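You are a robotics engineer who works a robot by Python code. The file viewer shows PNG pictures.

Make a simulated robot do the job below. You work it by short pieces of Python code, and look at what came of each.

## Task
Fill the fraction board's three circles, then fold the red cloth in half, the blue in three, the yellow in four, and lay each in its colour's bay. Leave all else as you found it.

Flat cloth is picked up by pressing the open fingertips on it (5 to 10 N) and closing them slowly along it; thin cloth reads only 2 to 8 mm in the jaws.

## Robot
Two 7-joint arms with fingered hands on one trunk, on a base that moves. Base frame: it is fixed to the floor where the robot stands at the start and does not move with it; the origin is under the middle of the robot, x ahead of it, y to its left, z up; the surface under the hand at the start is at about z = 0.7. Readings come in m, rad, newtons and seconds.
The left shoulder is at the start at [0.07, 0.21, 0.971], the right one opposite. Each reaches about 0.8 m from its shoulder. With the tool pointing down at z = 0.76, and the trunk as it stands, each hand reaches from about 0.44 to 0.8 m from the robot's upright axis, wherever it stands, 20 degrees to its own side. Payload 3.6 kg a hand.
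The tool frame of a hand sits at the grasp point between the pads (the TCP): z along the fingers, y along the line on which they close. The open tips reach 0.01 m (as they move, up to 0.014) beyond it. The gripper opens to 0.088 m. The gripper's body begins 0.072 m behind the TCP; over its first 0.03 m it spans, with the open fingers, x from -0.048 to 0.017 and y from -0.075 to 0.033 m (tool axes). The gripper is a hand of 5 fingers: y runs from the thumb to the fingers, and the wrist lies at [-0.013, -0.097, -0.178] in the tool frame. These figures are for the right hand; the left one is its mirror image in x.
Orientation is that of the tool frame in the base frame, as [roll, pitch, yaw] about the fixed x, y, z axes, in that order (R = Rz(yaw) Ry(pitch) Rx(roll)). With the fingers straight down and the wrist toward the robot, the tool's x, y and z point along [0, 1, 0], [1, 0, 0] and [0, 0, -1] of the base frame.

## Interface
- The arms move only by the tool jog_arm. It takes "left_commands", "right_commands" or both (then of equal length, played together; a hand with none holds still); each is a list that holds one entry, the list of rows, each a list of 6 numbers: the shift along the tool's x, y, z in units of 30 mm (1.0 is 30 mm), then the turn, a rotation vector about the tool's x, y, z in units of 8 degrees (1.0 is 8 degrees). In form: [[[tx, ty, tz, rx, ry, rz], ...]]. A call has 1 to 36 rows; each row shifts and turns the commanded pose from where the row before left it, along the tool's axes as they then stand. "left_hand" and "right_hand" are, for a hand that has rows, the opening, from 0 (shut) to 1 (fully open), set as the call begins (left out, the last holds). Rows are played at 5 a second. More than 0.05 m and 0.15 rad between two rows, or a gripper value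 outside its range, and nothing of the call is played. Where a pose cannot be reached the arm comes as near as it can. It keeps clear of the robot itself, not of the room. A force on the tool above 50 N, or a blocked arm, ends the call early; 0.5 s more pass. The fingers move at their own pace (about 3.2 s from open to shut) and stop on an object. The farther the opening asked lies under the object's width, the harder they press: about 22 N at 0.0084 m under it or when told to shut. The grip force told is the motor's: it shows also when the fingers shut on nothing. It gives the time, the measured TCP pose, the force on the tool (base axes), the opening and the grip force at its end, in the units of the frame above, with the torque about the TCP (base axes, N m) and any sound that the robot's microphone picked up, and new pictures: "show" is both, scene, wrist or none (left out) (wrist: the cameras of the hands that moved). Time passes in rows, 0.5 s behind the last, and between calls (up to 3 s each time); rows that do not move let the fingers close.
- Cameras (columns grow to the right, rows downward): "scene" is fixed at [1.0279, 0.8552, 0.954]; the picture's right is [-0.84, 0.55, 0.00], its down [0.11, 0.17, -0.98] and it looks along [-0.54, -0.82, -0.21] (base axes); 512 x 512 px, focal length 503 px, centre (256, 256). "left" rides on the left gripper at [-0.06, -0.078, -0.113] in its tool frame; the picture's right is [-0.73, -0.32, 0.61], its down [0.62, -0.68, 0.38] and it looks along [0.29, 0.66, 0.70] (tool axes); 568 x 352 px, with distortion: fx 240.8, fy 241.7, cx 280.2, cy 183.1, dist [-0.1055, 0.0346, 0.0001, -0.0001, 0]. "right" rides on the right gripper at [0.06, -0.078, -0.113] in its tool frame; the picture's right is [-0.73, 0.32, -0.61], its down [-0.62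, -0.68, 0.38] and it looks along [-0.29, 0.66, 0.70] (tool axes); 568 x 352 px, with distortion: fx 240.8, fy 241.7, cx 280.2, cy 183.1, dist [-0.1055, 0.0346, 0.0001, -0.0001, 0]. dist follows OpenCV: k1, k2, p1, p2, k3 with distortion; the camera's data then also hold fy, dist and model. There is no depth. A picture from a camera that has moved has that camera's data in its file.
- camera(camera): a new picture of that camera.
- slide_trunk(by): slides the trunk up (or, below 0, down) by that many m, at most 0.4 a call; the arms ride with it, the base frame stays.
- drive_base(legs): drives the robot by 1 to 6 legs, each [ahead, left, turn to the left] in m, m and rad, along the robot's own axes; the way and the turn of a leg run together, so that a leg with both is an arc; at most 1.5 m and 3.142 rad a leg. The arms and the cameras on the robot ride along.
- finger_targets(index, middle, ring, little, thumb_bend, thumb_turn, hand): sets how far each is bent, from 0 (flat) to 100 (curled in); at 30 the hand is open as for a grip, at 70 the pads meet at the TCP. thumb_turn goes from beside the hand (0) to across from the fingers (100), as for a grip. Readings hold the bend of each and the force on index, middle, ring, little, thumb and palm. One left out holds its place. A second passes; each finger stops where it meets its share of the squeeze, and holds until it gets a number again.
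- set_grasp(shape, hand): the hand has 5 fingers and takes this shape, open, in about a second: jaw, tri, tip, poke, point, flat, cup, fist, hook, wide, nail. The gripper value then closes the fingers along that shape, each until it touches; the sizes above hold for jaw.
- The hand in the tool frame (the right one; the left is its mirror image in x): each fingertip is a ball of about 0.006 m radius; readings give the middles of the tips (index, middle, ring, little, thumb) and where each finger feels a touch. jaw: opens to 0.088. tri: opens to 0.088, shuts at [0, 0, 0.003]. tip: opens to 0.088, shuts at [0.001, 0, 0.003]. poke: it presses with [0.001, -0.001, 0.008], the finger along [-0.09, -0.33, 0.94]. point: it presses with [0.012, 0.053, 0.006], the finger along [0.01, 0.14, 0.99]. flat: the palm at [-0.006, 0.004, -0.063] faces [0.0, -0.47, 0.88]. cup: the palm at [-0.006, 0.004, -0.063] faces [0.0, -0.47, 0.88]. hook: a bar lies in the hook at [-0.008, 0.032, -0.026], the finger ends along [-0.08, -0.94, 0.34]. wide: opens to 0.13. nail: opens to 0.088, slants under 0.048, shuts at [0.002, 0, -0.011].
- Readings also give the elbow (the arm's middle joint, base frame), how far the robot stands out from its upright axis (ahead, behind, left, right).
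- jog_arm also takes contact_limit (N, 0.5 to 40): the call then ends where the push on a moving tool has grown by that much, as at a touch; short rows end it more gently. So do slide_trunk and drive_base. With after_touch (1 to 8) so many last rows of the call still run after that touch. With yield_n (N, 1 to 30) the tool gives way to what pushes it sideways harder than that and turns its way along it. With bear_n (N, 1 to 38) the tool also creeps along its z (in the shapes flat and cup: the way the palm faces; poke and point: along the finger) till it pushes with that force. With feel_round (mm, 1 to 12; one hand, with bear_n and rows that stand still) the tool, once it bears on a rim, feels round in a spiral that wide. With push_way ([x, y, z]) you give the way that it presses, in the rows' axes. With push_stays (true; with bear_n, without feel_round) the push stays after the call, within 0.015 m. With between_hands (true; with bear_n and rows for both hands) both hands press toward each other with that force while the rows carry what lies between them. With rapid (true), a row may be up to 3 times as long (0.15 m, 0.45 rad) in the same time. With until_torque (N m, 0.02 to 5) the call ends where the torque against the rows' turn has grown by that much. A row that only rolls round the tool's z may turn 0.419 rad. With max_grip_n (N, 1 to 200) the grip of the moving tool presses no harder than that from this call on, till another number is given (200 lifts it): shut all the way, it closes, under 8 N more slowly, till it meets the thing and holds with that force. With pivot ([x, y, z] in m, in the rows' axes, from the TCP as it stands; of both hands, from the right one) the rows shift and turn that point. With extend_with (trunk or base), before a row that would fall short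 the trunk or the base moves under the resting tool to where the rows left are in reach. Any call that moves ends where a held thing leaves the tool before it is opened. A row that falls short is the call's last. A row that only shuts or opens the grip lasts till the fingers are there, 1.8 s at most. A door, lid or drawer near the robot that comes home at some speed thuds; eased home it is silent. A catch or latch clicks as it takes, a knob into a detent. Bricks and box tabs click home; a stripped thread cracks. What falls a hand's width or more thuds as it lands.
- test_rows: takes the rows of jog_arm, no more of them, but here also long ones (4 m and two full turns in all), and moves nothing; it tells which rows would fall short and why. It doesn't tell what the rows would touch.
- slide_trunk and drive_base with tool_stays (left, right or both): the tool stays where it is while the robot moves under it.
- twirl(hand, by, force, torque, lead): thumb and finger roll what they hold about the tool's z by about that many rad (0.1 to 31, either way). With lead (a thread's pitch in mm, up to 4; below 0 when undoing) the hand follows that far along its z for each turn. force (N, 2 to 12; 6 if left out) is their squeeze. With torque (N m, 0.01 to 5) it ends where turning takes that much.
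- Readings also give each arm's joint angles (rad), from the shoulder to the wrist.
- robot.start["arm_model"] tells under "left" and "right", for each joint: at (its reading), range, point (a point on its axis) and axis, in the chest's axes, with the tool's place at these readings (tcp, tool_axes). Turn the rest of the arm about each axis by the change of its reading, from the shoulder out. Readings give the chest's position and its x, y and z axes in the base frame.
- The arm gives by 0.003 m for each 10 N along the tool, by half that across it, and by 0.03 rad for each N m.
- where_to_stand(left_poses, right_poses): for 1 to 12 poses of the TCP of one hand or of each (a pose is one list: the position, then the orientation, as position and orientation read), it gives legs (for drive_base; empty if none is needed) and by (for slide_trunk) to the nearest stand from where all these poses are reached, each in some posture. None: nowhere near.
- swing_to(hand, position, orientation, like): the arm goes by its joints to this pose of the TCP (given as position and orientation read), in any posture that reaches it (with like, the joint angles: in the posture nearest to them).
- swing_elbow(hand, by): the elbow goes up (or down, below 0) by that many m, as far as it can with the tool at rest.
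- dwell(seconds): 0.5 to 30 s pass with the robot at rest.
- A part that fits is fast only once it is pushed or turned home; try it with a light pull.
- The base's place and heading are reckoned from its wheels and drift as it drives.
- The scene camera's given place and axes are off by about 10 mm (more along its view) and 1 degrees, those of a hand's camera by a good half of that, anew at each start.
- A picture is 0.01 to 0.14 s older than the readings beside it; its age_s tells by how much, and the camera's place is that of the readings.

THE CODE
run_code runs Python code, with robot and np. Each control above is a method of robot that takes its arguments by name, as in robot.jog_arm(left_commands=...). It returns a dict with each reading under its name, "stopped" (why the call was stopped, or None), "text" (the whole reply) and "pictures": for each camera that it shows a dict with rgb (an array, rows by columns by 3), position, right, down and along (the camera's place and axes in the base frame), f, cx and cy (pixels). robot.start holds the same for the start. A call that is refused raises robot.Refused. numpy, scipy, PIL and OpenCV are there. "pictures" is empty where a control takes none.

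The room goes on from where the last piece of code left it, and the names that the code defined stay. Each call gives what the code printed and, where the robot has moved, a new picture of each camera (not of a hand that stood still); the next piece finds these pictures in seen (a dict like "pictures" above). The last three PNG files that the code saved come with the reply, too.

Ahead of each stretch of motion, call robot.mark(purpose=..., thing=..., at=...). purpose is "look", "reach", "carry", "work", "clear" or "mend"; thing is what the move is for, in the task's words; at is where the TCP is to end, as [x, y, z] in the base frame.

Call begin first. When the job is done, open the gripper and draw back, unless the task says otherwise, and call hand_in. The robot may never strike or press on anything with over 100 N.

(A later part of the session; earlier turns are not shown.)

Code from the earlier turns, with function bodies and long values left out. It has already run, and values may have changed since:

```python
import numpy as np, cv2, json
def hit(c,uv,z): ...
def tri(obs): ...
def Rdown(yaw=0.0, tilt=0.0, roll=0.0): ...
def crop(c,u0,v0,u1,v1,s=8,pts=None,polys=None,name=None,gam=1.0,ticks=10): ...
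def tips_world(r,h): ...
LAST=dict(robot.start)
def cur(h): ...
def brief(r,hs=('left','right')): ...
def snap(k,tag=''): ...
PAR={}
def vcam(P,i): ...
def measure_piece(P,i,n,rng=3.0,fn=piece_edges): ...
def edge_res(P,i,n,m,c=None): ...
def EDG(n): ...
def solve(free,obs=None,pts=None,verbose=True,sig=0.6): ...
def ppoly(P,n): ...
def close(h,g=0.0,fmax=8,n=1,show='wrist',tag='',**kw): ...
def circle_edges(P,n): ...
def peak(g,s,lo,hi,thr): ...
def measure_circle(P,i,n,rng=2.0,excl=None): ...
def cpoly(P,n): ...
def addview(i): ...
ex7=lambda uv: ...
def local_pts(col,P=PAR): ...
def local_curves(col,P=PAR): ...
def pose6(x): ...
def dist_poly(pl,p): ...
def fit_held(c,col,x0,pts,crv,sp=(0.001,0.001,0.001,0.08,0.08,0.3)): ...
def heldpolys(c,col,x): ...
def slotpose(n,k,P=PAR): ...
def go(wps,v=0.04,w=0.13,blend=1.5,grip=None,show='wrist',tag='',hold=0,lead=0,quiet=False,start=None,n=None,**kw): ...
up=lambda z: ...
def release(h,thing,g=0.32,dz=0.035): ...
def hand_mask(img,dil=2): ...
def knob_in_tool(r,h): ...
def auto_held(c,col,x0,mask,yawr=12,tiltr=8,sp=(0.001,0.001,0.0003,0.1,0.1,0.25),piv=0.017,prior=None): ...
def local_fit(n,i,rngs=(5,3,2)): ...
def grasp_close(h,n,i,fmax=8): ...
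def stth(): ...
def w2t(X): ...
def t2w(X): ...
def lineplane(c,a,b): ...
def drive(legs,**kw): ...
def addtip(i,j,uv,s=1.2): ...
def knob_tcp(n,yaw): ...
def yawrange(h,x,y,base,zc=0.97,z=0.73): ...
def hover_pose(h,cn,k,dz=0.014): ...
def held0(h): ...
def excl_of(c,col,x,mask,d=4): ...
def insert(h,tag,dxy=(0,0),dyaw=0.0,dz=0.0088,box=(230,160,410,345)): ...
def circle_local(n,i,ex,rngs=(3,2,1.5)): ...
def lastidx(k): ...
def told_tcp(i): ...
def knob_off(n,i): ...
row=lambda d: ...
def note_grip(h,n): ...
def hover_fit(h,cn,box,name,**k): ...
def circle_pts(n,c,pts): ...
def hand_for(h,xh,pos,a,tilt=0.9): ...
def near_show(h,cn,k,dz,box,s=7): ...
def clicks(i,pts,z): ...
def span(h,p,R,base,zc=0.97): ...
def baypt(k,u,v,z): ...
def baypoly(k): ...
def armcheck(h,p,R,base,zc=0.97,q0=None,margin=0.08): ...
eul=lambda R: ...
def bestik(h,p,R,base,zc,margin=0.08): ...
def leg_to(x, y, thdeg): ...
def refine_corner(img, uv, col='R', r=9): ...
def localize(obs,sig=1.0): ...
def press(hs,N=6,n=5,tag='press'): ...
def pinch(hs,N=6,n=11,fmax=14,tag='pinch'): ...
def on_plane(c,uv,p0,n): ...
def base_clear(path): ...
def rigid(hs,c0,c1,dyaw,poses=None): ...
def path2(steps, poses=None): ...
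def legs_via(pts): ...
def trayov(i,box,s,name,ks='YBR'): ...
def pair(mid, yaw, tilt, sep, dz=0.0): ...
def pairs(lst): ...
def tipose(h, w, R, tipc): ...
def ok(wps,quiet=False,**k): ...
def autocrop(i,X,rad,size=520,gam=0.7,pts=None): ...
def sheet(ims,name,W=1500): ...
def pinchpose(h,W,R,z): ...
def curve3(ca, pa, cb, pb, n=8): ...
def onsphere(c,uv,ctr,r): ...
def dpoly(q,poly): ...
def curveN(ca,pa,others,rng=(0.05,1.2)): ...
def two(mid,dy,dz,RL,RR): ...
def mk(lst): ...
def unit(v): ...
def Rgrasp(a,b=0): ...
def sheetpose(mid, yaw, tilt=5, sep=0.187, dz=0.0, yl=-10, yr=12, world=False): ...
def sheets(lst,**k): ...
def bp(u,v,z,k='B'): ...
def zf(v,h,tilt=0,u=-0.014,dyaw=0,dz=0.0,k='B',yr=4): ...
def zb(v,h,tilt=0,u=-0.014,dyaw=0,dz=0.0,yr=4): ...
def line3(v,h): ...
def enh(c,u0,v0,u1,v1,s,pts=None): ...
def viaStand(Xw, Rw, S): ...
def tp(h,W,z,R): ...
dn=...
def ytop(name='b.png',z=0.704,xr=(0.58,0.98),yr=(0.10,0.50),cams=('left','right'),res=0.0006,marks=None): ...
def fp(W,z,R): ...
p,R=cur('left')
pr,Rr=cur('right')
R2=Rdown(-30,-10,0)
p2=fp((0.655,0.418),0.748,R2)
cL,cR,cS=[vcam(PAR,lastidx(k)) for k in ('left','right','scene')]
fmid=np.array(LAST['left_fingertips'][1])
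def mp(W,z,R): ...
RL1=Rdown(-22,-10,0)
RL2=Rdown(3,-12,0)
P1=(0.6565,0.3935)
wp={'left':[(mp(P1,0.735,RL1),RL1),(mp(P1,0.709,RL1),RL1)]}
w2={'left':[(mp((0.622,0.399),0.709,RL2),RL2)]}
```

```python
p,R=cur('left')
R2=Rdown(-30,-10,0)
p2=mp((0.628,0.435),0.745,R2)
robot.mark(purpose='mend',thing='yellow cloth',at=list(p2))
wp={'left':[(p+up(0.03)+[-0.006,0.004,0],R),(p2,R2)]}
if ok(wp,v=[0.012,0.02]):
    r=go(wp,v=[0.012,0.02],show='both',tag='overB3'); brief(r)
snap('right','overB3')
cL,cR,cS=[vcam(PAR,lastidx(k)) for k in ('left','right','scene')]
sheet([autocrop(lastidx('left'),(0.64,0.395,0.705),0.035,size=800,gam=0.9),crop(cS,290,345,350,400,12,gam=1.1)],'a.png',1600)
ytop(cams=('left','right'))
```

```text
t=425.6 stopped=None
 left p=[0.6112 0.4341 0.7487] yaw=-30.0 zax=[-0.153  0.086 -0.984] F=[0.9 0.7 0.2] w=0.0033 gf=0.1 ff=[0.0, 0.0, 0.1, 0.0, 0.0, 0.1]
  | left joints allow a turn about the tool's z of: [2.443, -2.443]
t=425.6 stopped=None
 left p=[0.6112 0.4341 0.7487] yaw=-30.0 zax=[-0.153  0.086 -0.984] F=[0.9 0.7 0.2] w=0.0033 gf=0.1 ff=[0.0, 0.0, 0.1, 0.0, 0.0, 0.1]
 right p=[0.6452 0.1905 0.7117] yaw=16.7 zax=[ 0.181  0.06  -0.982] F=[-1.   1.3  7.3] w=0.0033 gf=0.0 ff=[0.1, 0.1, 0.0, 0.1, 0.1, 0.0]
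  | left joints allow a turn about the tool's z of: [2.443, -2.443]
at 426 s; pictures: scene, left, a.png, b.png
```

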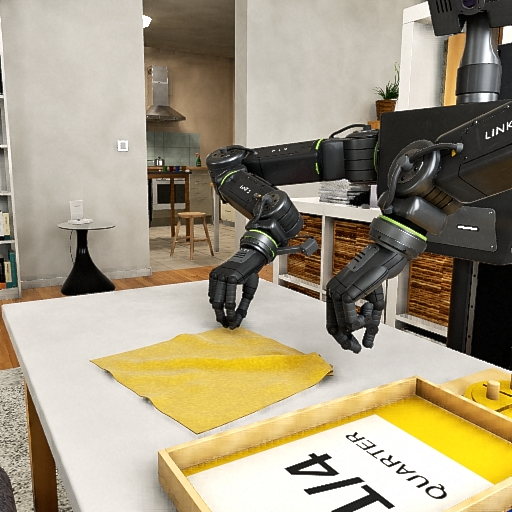

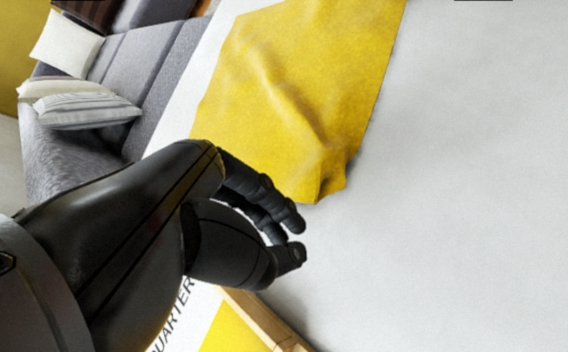

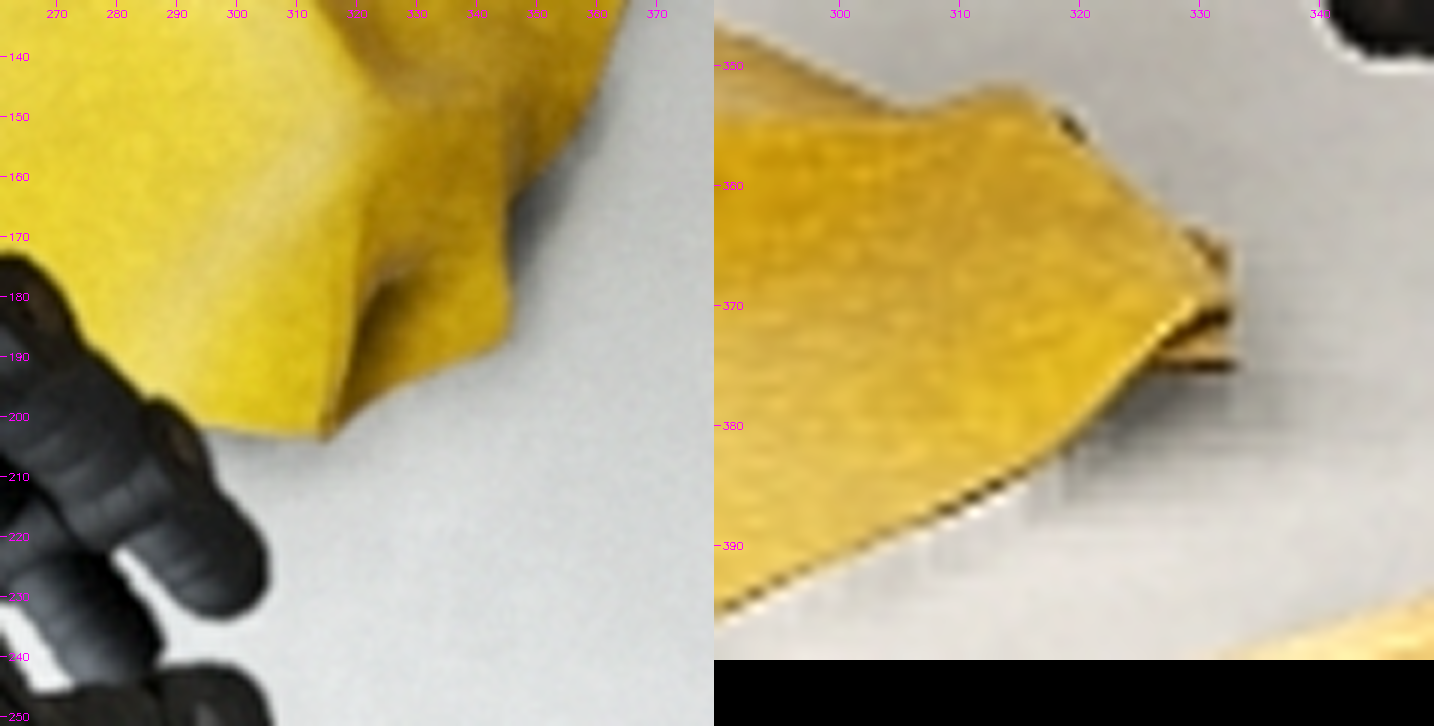

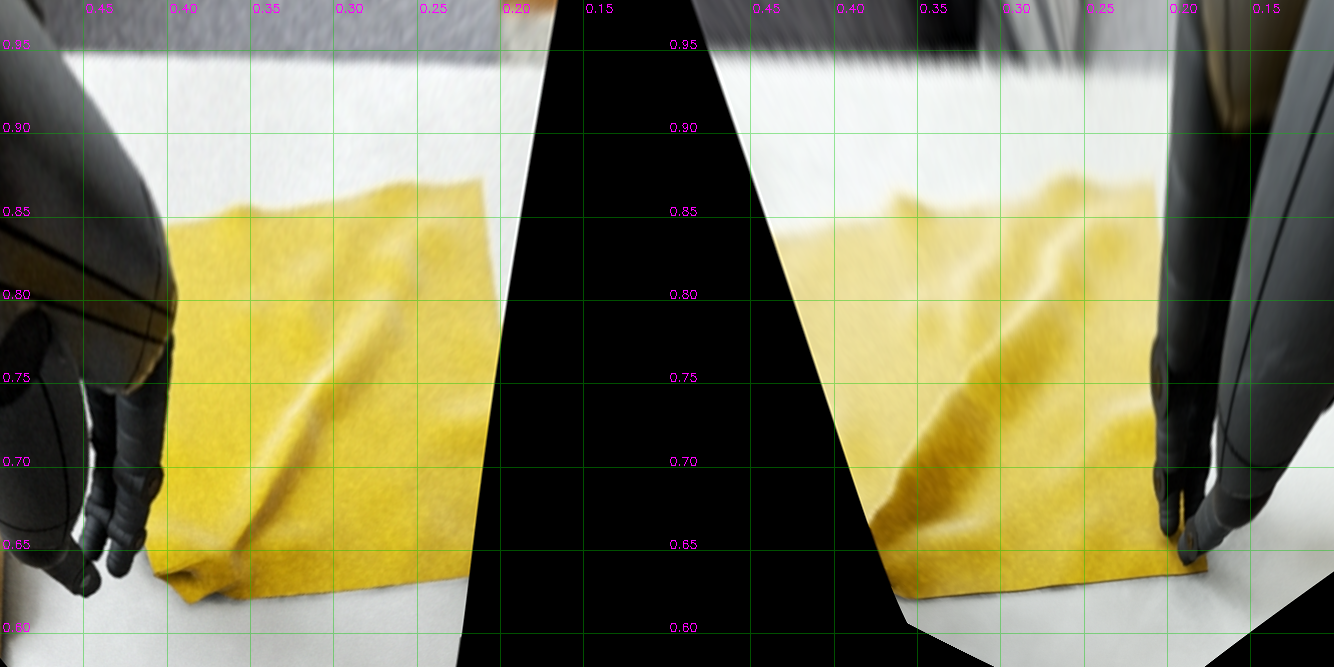

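```python
crop(cS,80,320,345,440,6,gam=1.2,name='a.png')
print('scene A',hit(cS,(197,433),0.7025),'D',hit(cS,(89.5,360.5),0.7025))
print('left D',hit(cL,(237,16),0.7025))
print('C',hit(cR,(282,262),0.7025))
print('AB edge',[np.round(hit(cS,u,0.7025)[:2],4) for u in [(230,421),(260,409),(290,393),(310,386)]])
def face(c,dx,z,rot=0,near='right',tl=0):
    e=np.array([np.cos(np.radians(rot)),np.sin(np.radians(rot)),0]); s=1 if near=='right' else -1
    m=w2t([c[0],c[1],z])
    return {'left':(m+s*e*dx,Rdown(-90+rot,tl,0)),'right':(m-s*e*dx,Rdown(90+rot,-tl,0))}
for near in ('right','left'):
  for dx in (0.04,0.045):
    seq=[face((0.76,0.31),0.12,0.82,0,near),face((0.76,0.31),dx,0.76,0,near),face((0.76,0.31),dx,0.713,0,near),face((0.76,0.31),dx,0.86,0,near),face((0.755,0.64),dx,0.86,0,near),face((0.755,0.55),dx,0.72,0,near)]
    wp={h:[(cur(h)[0]+up(0.07),None)]+[s[h] for s in seq] for h in ('left','right')}
    print(near,dx,ok(wp,v=0.04))
```

```text
scene A [0.8397 0.4448 0.7025] D [0.877  0.2107 0.7025]
left D [0.8721 0.2112 0.7025]
C [0.6373 0.1753 0.7025]
AB edge [array([0.8016, 0.4417]), array([0.7623, 0.4366]), array([0.7129, 0.423 ]), array([0.6822, 0.4206])]
NOT OK 33 right hand would fall short: row 2, 3, 28 (row 2: joint 4 at its end (1 is at the shoulder); short by 0.033 m and 0.0 rad; another posture of the arm reaches the last pose; with extend_with the robot looks for a place from which the rows are in reach)
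left fingertips at the last pose, as now bent (base frame): [[0.782, 0.542, 0.716], [0.796, 0.542, 0.717], [0.81, 0.555, 0.766], [0.82, 0.555, 0.772], [0.789, 0.557, 0.
right 0.04 False
NOT OK 33 right hand would fall short: row 2, 3 (row 2: joint 4 at its end (1 is at the shoulder); short by 0.033 m and 0.0 rad; another posture of the arm reaches the last pose; with extend_with the robot looks for a place from which the rows are in reach)
left fingertips at the last pose, as now bent (base frame): [[0.787, 0.543, 0.716], [0.801, 0.543, 0.717], [0.815, 0.556, 0.766], [0.825, 0.556, 0.772], [0.794, 0.558, 0.71
right 0.045 False
NOT OK 33 right hand would fall short: row 2, 27, 28 (row 2: joint 4 at its end (1 is at the shoulder); short by 0.033 m and 0.0 rad; another posture of the arm reaches the last pose; with extend_with the robot looks for a place from which the rows are in reach)
left fingertips at the last pose, as now bent (base frame): [[0.702, 0.542, 0.716], [0.716, 0.542, 0.717], [0.73, 0.555, 0.766], [0.74, 0.555, 0.772], [0.709, 0.557, 0
left 0.04 False
NOT OK 33 right hand would fall short: row 2, 26, 27, 28 (row 2: joint 4 at its end (1 is at the shoulder); short by 0.033 m and 0.0 rad; the last pose is in reach with the trunk moved by -0.05 m; with extend_with the robot looks for a place from which the rows are in reach)
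left fingertips at the last pose, as now bent (base frame): [[0.697, 0.543, 0.716], [0.711, 0.543, 0.717], [0.725, 0.556, 0.766], [0.735, 0.556, 0.772], [
left 0.045 False
at 426 s; pictures: scene, a.png
```

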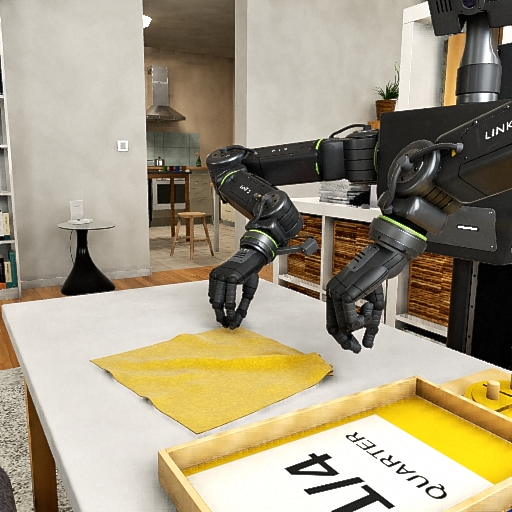

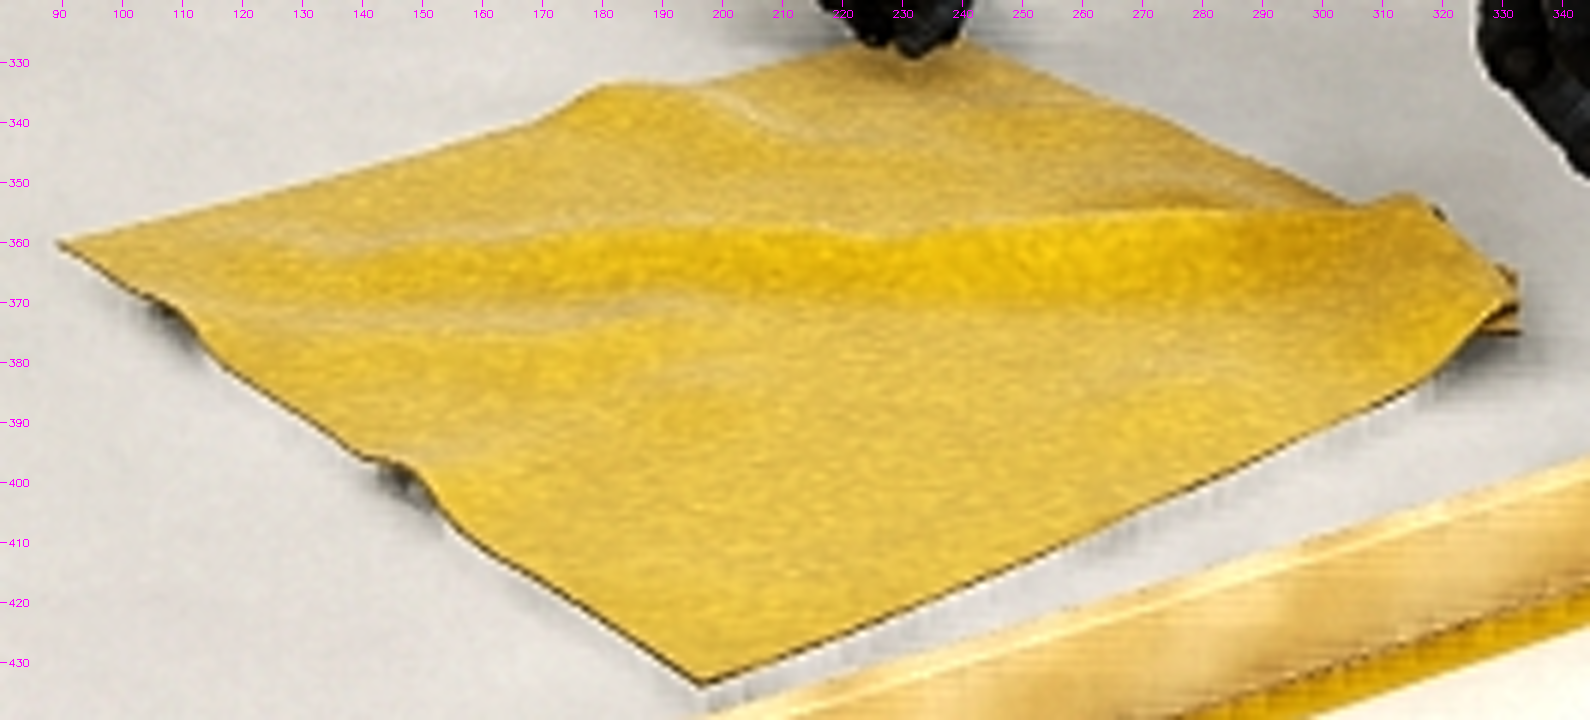

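```python
YAW=8.4
WL=np.array([0.7239,0.3985,0]); WR=np.array([0.7503,0.2207,0])
RLp=Rdown(YAW,1,-3); RRp=Rdown(YAW,1,0)
pl,Rl=cur('left'); pr,Rr=cur('right')
hl=w2t(WL+up(0.755)); hr=w2t(WR+up(0.755))
wp={'left':[(pl+[0.008,-0.002,0.003],Rl),(hl,RLp)],'right':[(pr+[0.001,0,0.013],Rdown(16,8,0)),(hr,RRp)]}
robot.mark(purpose='reach',thing='yellow cloth',at=list(w2t(WR+up(0.712))))
if ok({h:wp[h]+[(wp[h][-1][0]-up(0.042),None)] for h in wp},v=[0.008,0.014,0.014]):
    r=go(wp,v=[0.006,0.014],grip={'left':0.56,'right':0.56},show='both',tag='overMid',max_grip_n=12)
    for h in ('left','right'): print(h,LAST[h+'_fingertips'])
    ytop(cams=('left','right'),marks=[WL[:2],WR[:2],np.array([(0.839,0.444),(0.8735,0.211),(0.6373,0.1753),(0.6016,0.4085)])])
```

```text
t=428.8 stopped=None
 left p=[0.7172 0.3983 0.7552] yaw=8.3 zax=[ 0.025 -0.051 -0.998] F=[ 0.6  0.4 -0.1] w=0.0481 gf=0.0 ff=[0.0, 0.1, 0.0, 0.0, 0.0, 0.0]
 right p=[0.7426 0.2199 0.7512] yaw=8.5 zax=[ 0.019  0.003 -1.   ] F=[-1.4  0.7 -1. ] w=0.0500 gf=0.1 ff=[0.0, 0.0, 0.0, 0.0, 0.1, 0.1]
  | left joints allow a turn about the tool's z of: [1.047, -1.745]
  | right joints allow a turn about the tool's z of: [1.92, -2.443]
left [[-0.0073, 0.0298, 0.0034], [0.0069, 0.0302, 0.0035], [0.0212, -0.0054, -0.0453], [0.0308, -0.0055, -0.052], [0.0001, -0.0311, 0.0022]]
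right [[0.0068, 0.0303, 0.0035], [-0.0068, 0.0306, 0.0036], [-0.0212, -0.006, -0.046], [-0.031, -0.0072, -0.0519], [-0.0004, -0.0306, 0.0023]]
at 429 s; pictures: scene, right, left, b.png
```

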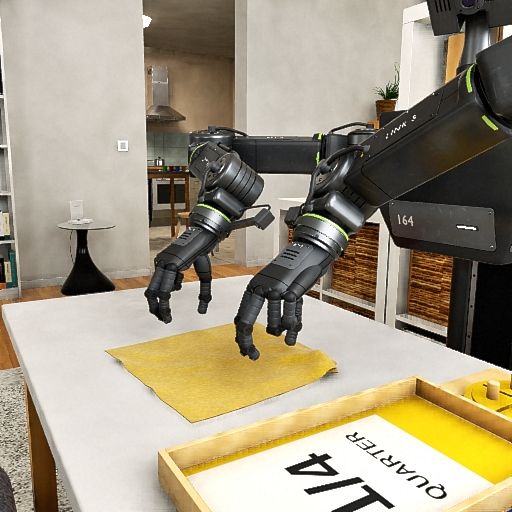

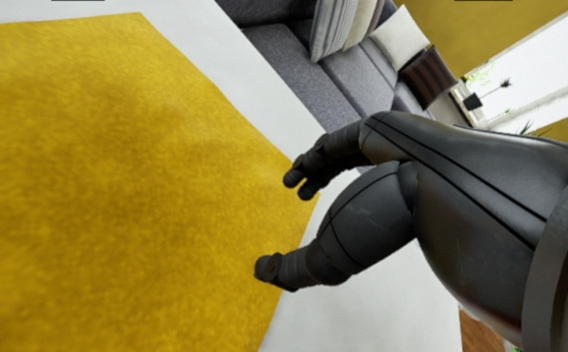

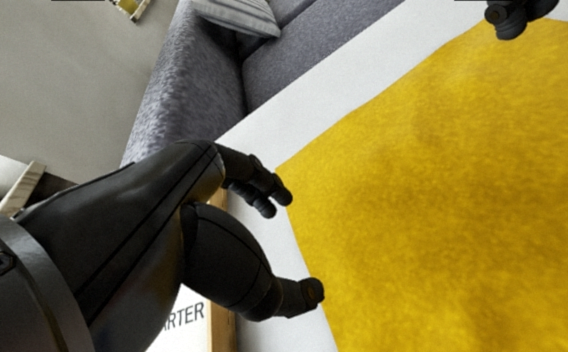

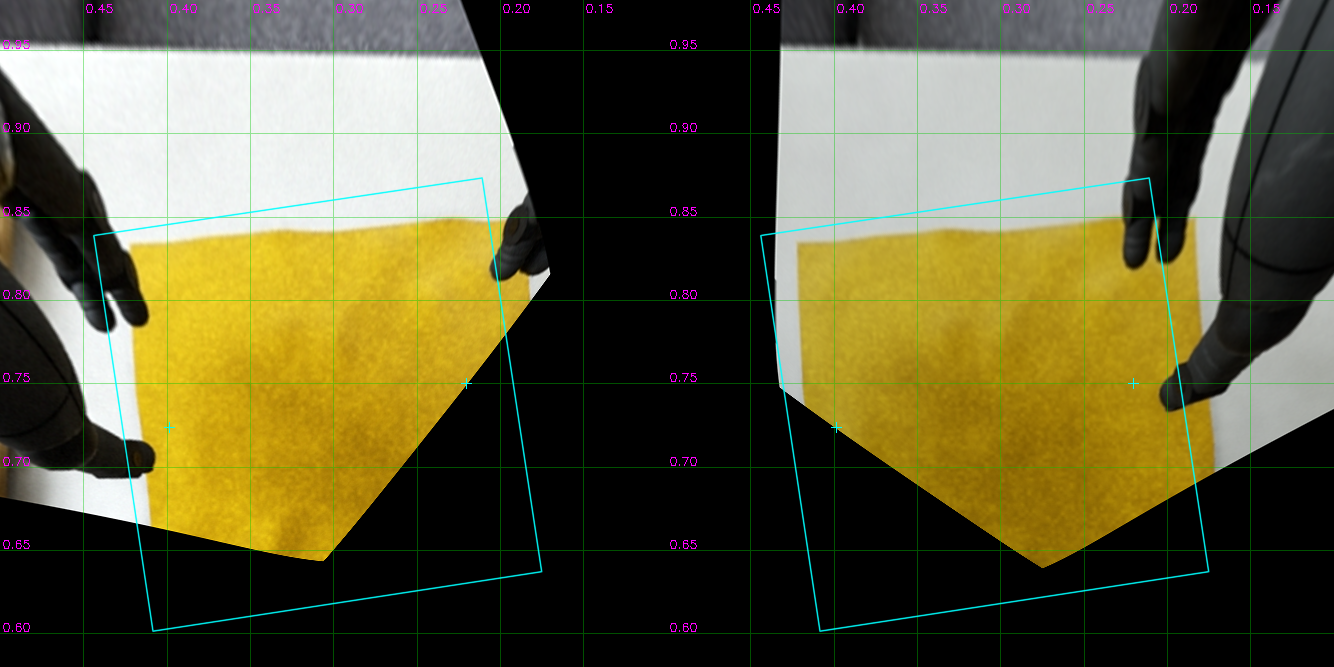

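```python
cL,cR,cS=[vcam(PAR,lastidx(k)) for k in ('left','right','scene')]
sheet([crop(cS,95,315,345,430,6,gam=1.2),crop(cS,305,345,350,390,12,gam=1.1),crop(cR,120,0,160,30,12),crop(cR,295,175,335,215,10),crop(cL,260,150,300,190,10)],'a.png',1600)
A=hit(cR,(140.5,12.5),0.7025); print('A',A,hit(cL,(275,168),0.7025),hit(cS,(191.5,423),0.7025))
print('D',hit(cR,(319.5,194),0.7025),hit(cS,(105,351),0.7025))
print('CD',[np.round(hit(cR,u,0.7025)[:2],4) for u in [(258,351),(275,307),(302,238)]])
print('AB',[np.round(hit(cL,u,0.7025)[:2],4) for u in [(290,215),(305,260),(325,315),(338,351)]])
```

```text
A [0.8367 0.4224 0.7025] [0.8352 0.4218 0.7025] [0.8358 0.4251 0.7025]
D [0.8502 0.1831 0.7025] [0.85   0.1876 0.7025]
CD [array([0.6977, 0.1702]), array([0.7274, 0.1731]), array([0.7908, 0.1787])]
AB [array([0.7741, 0.4188]), array([0.73  , 0.4161]), array([0.6875, 0.4123]), array([0.6647, 0.4103])]
at 429 s; pictures: a.png
```

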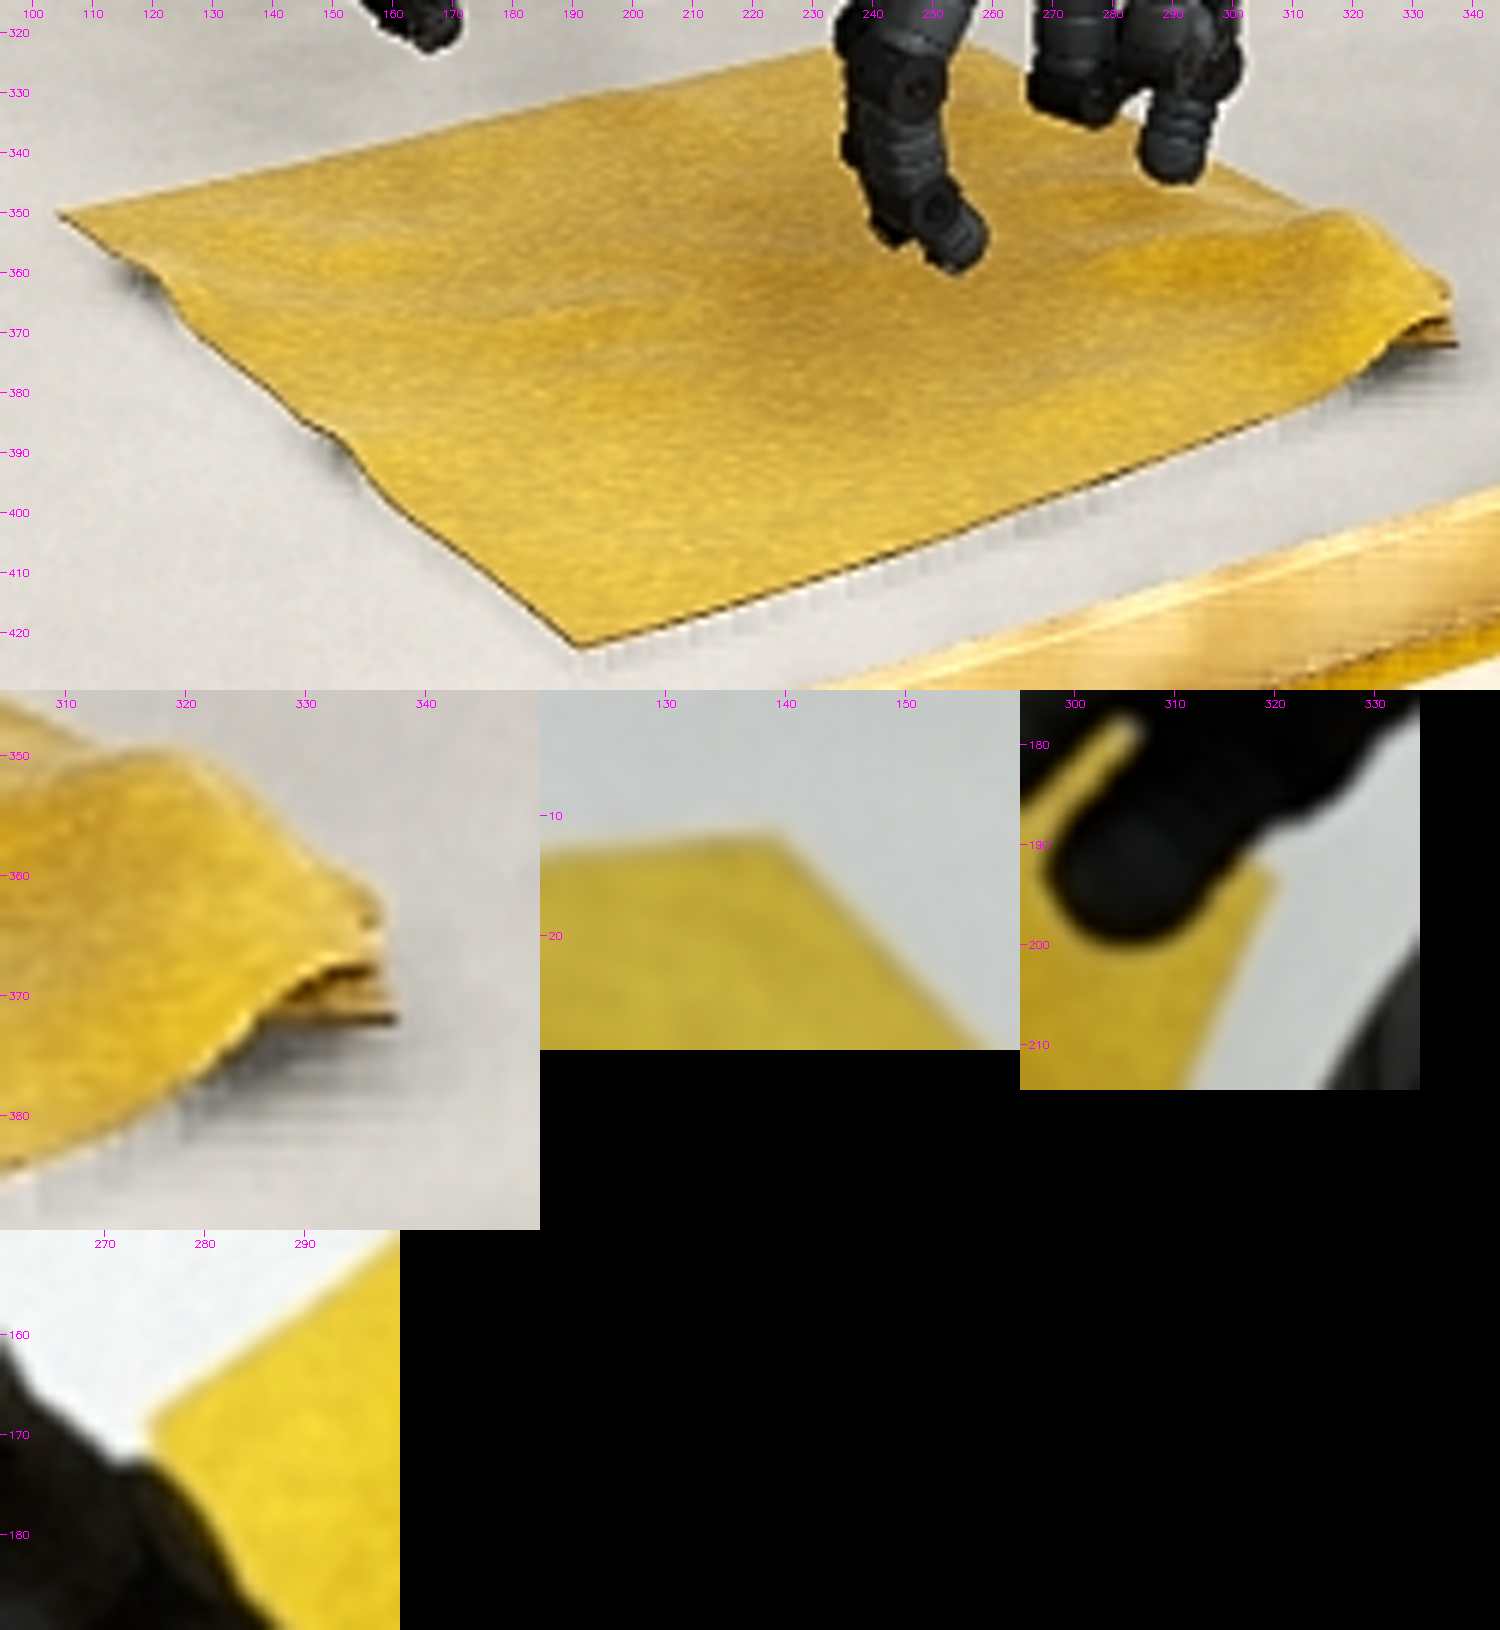

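```python
YAW=3.8
WL=np.array([0.7164,0.3866,0]); WR=np.array([0.7274,0.2012,0])
RLp=Rdown(YAW,1,-1); RRp=Rdown(YAW,1,0)
pL=pinchpose('left',WL,RLp,0.7135); pR=pinchpose('right',WR,RRp,0.7135)
wp={'left':[(pL+up(0.015),RLp),(pL,RLp)],'right':[(pR+up(0.015),RRp),(pR,RRp)]}
robot.mark(purpose='reach',thing='yellow cloth',at=list(pR))
if ok({h:wp[h]+[(wp[h][-1][0]+up(0.14),None)] for h in wp},v=0.02):
    r=go(wp,v=[0.012,0.006],show=None,tag='onMid')
    r=press(['left','right'],6)
    for h in ('left','right'): print(h,t2w(tips_world(LAST,h)[[0,1,4]]))
    r=pinch(['left','right'],6,n=11,fmax=12)
    for h in ('left','right'): print(h,t2w(tips_world(LAST,h)[[0,1,4]]))
```

```text
t=431.4 stopped=None
 left p=[0.7094 0.3868 0.7134] yaw=3.9 zax=[ 0.019 -0.015 -1.   ] F=[1.1 1.1 0.4] w=0.0481 gf=0.0 ff=[0.0, 0.1, 0.1, 0.0, 0.1, 0.1]
 right p=[0.7197 0.2022 0.7138] yaw=3.7 zax=[ 0.019  0.003 -1.   ] F=[-0.7 -0.1  0.3] w=0.0500 gf=0.0 ff=[0.0, 0.1, 0.0, 0.0, 0.0, 0.0]
  | left joints allow a turn about the tool's z of: [1.047, -1.92]
  | right joints allow a turn about the tool's z of: [2.094, -2.793]
t=433.0 stopped=None
 left p=[0.7097 0.3868 0.7109] yaw=3.8 zax=[ 0.015 -0.015 -1.   ] F=[1.1 0.7 8.6] w=0.0503 gf=0.0 ff=[0.0, 0.0, 0.0, 0.0, 0.1, 0.0]
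 right p=[0.7198 0.2026 0.7103] yaw=3.7 zax=[ 0.017  0.003 -1.   ] F=[-0.1  0.2  5.8] w=0.0488 gf=0.0 ff=[0.0, 0.1, 0.1, 0.1, 0.0, 0.1]
  | left joints allow a turn about the tool's z of: [1.047, -1.92]
  | right joints allow a turn about the tool's z of: [2.094, -2.793]
left [[0.7472 0.3812 0.708 ]
 [0.7477 0.3956 0.7078]
 [0.6857 0.3837 0.7077]]
right [[0.7575 0.2111 0.7073]
 [0.7588 0.1976 0.7072]
 [0.6966 0.2002 0.7084]]
t=437.8 stopped=None
 left p=[0.7095 0.3861 0.7114] yaw=3.9 zax=[ 0.021 -0.015 -1.   ] F=[ 1.4 -0.4  6.5] w=0.0000 gf=13.0 ff=[0.1, 0.0, 0.0, 0.1, 0.0, 0.1]
 right p=[0.7194 0.2031 0.7119] yaw=3.7 zax=[ 0.02   0.003 -1.   ] F=[-1.8  2.1  5.7] w=0.0000 gf=11.7 ff=[0.0, 0.0, 0.0, 0.0, 0.0, 0.0]
  | left joints allow a turn about the tool's z of: [1.047, -1.92]
  | right joints allow a turn about the tool's z of: [2.094, -2.793]
left [[-0.007, -0.0012, 0.0022], [0.0082, 0.0003, 0.0045], [0.0211, -0.0036, -0.0553], [0.0308, -0.0051, -0.0594], [0.001, -0.0129, 0.0034]]
right [[0.0077, -0.0026, 0.0021], [-0.0079, -0.0012, 0.0047], [-0.0219, -0.0039, -0.055], [-0.0309, -0.0052, -0.0595], [-0.0008, -0.0123, 0.0024]]
left [[0.716  0.3786 0.7093]
 [0.7165 0.3939 0.7068]
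 [0.7038 0.3858 0.7077]]
right [[0.7242 0.2103 0.7098]
 [0.7267 0.1948 0.7072]
 [0.7151 0.2012 0.7092]]
at 438 s; pictures: scene, right, left
```

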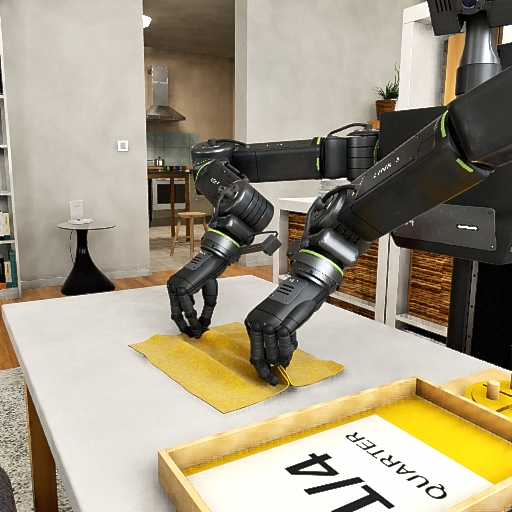

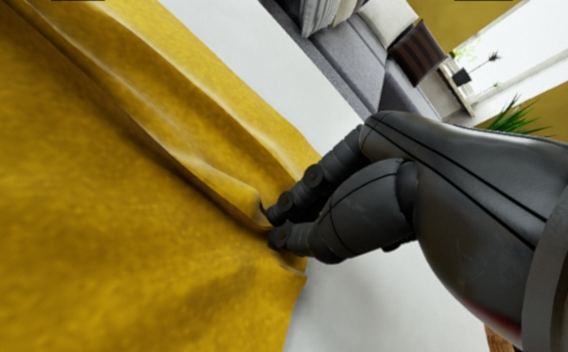

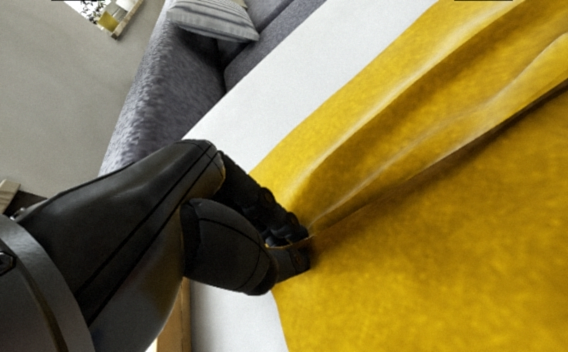

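```python
cL,cR,cS=[vcam(PAR,lastidx(k)) for k in ('left','right','scene')]
sheet([crop(cS,120,310,350,420,6,gam=1.2),crop(cS,250,350,310,405,12,gam=0.9),crop(cR,220,150,330,290,5,gam=0.8)],'a.png',1600)
sheet([crop(cL,240,150,380,310,6,gam=0.7),crop(cS,160,310,230,360,10,gam=0.9)],'b.png',1600)
print('A',hit(cS,(223.5,413),0.7025),'D',hit(cS,(128,346),0.7025),'B',hit(cS,(343.5,367.5),0.7025))
```

```text
A [0.799  0.424  0.7025] D [0.817  0.1851 0.7025] B [0.6114 0.4006 0.7025]
at 438 s; pictures: a.png, b.png
```

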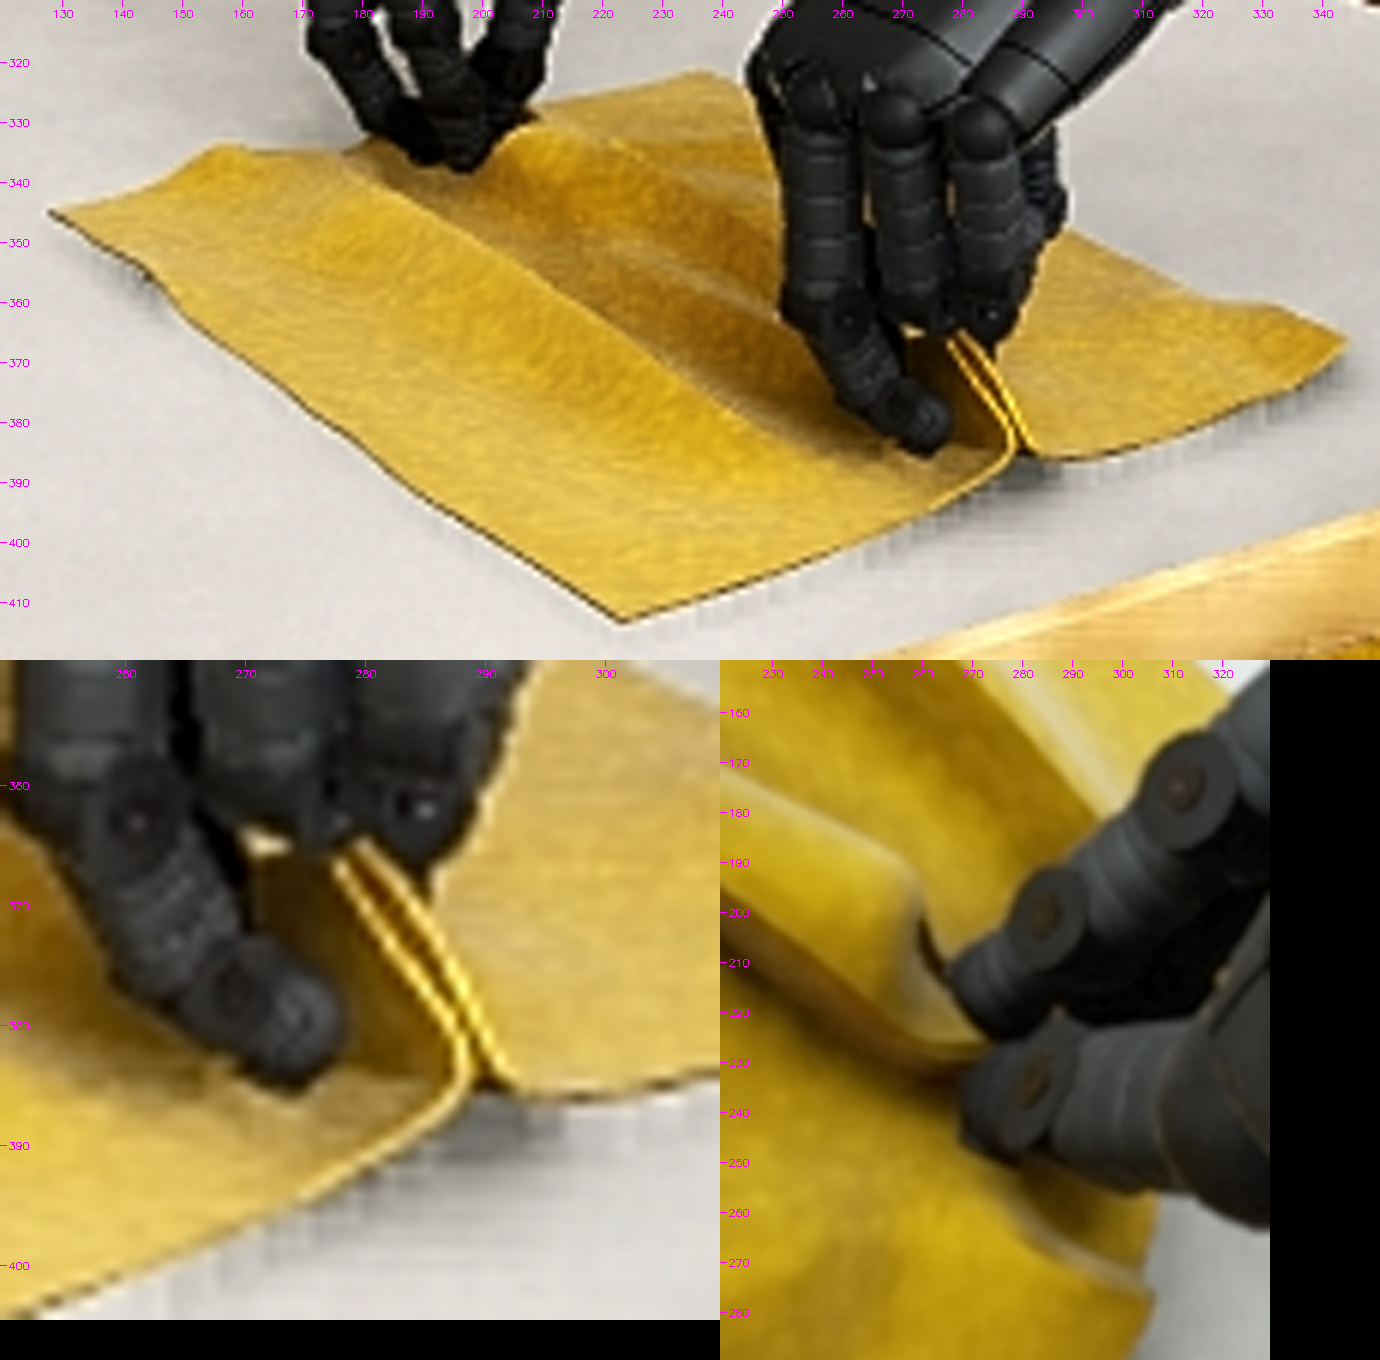

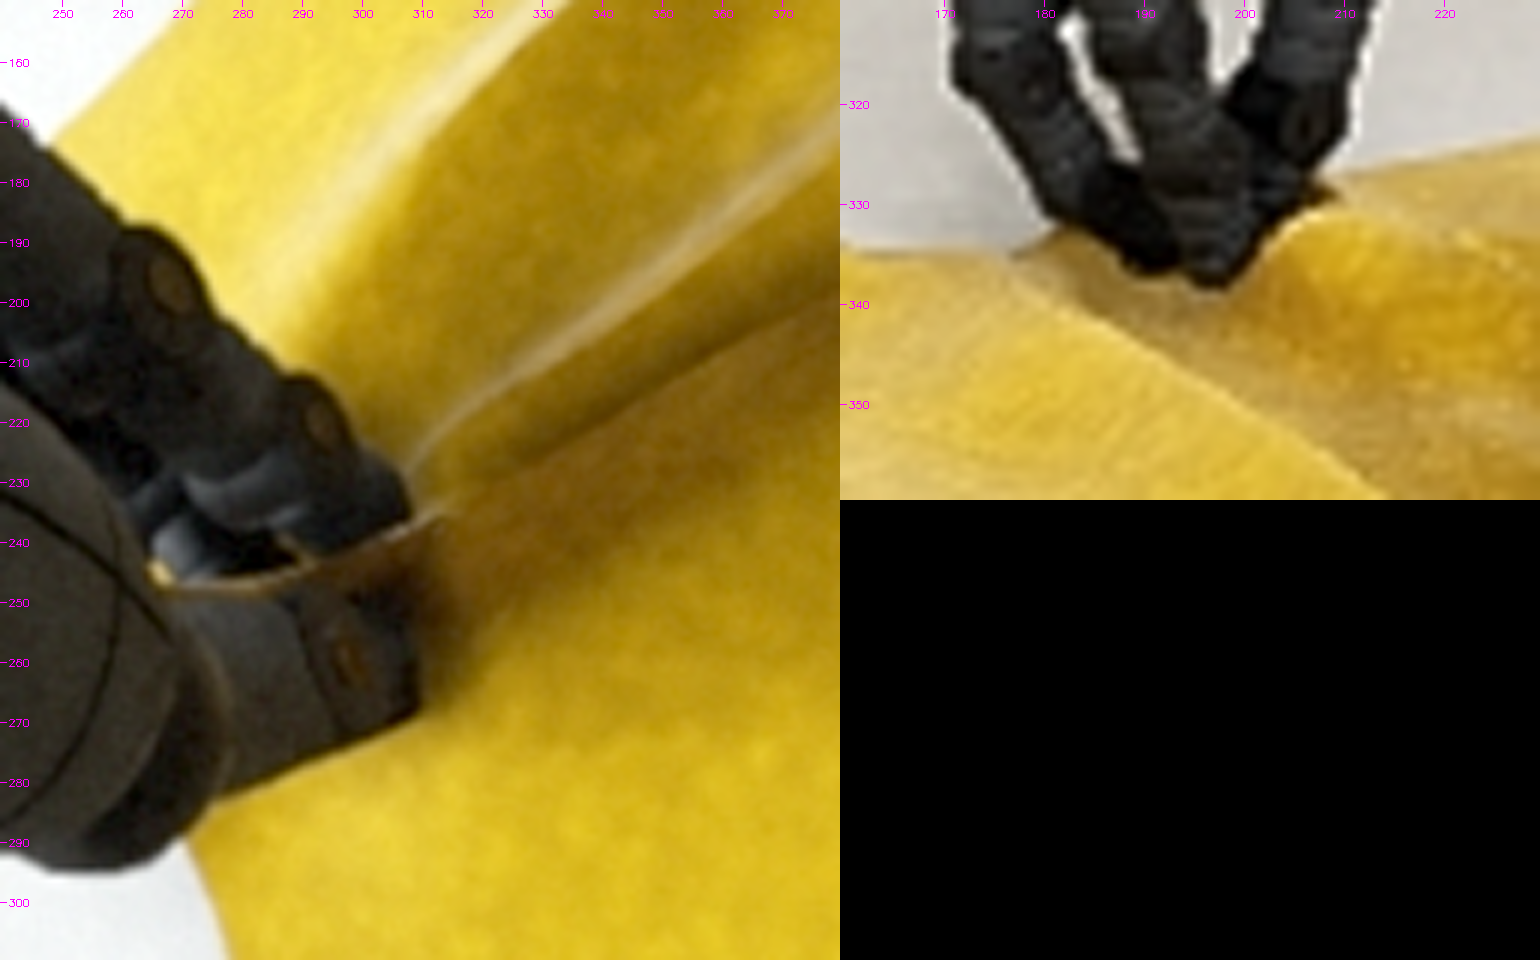

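```python
pl,Rl=cur('left'); pr,Rr=cur('right')
robot.mark(purpose='work',thing='yellow cloth',at=list(pr+up(0.04)))
wp={'left':[(pl+up(0.04),Rl)],'right':[(pr+up(0.04),Rr)]}
r=go(wp,v=0.008,show='both',tag='lift1')
cL,cR,cS=[vcam(PAR,lastidx(k)) for k in ('left','right','scene')]
sheet([crop(cS,130,280,340,410,6,gam=1.1),crop(cR,220,150,340,300,5,gam=0.8),crop(cL,240,150,380,310,5,gam=0.7)],'a.png',1400)
```

```text
t=439.7 stopped=None
 left p=[0.7097 0.3869 0.7492] yaw=3.9 zax=[ 0.02  -0.013 -1.   ] F=[ 0.5 -0.1 -0.2] w=0.0000 gf=12.0 ff=[0.0, 0.0, 0.0, 0.0, 0.0, 0.1]
 right p=[0.72   0.2026 0.749 ] yaw=3.7 zax=[ 0.019  0.003 -1.   ] F=[-0.8  0.1 -1.3] w=0.0000 gf=11.5 ff=[0.0, 0.0, 0.0, 0.0, 0.0, 0.1]
  | left joints allow a turn about the tool's z of: [1.047, -1.745]
  | right joints allow a turn about the tool's z of: [1.92, -2.618]
at 440 s; pictures: scene, right, left, a.png
```

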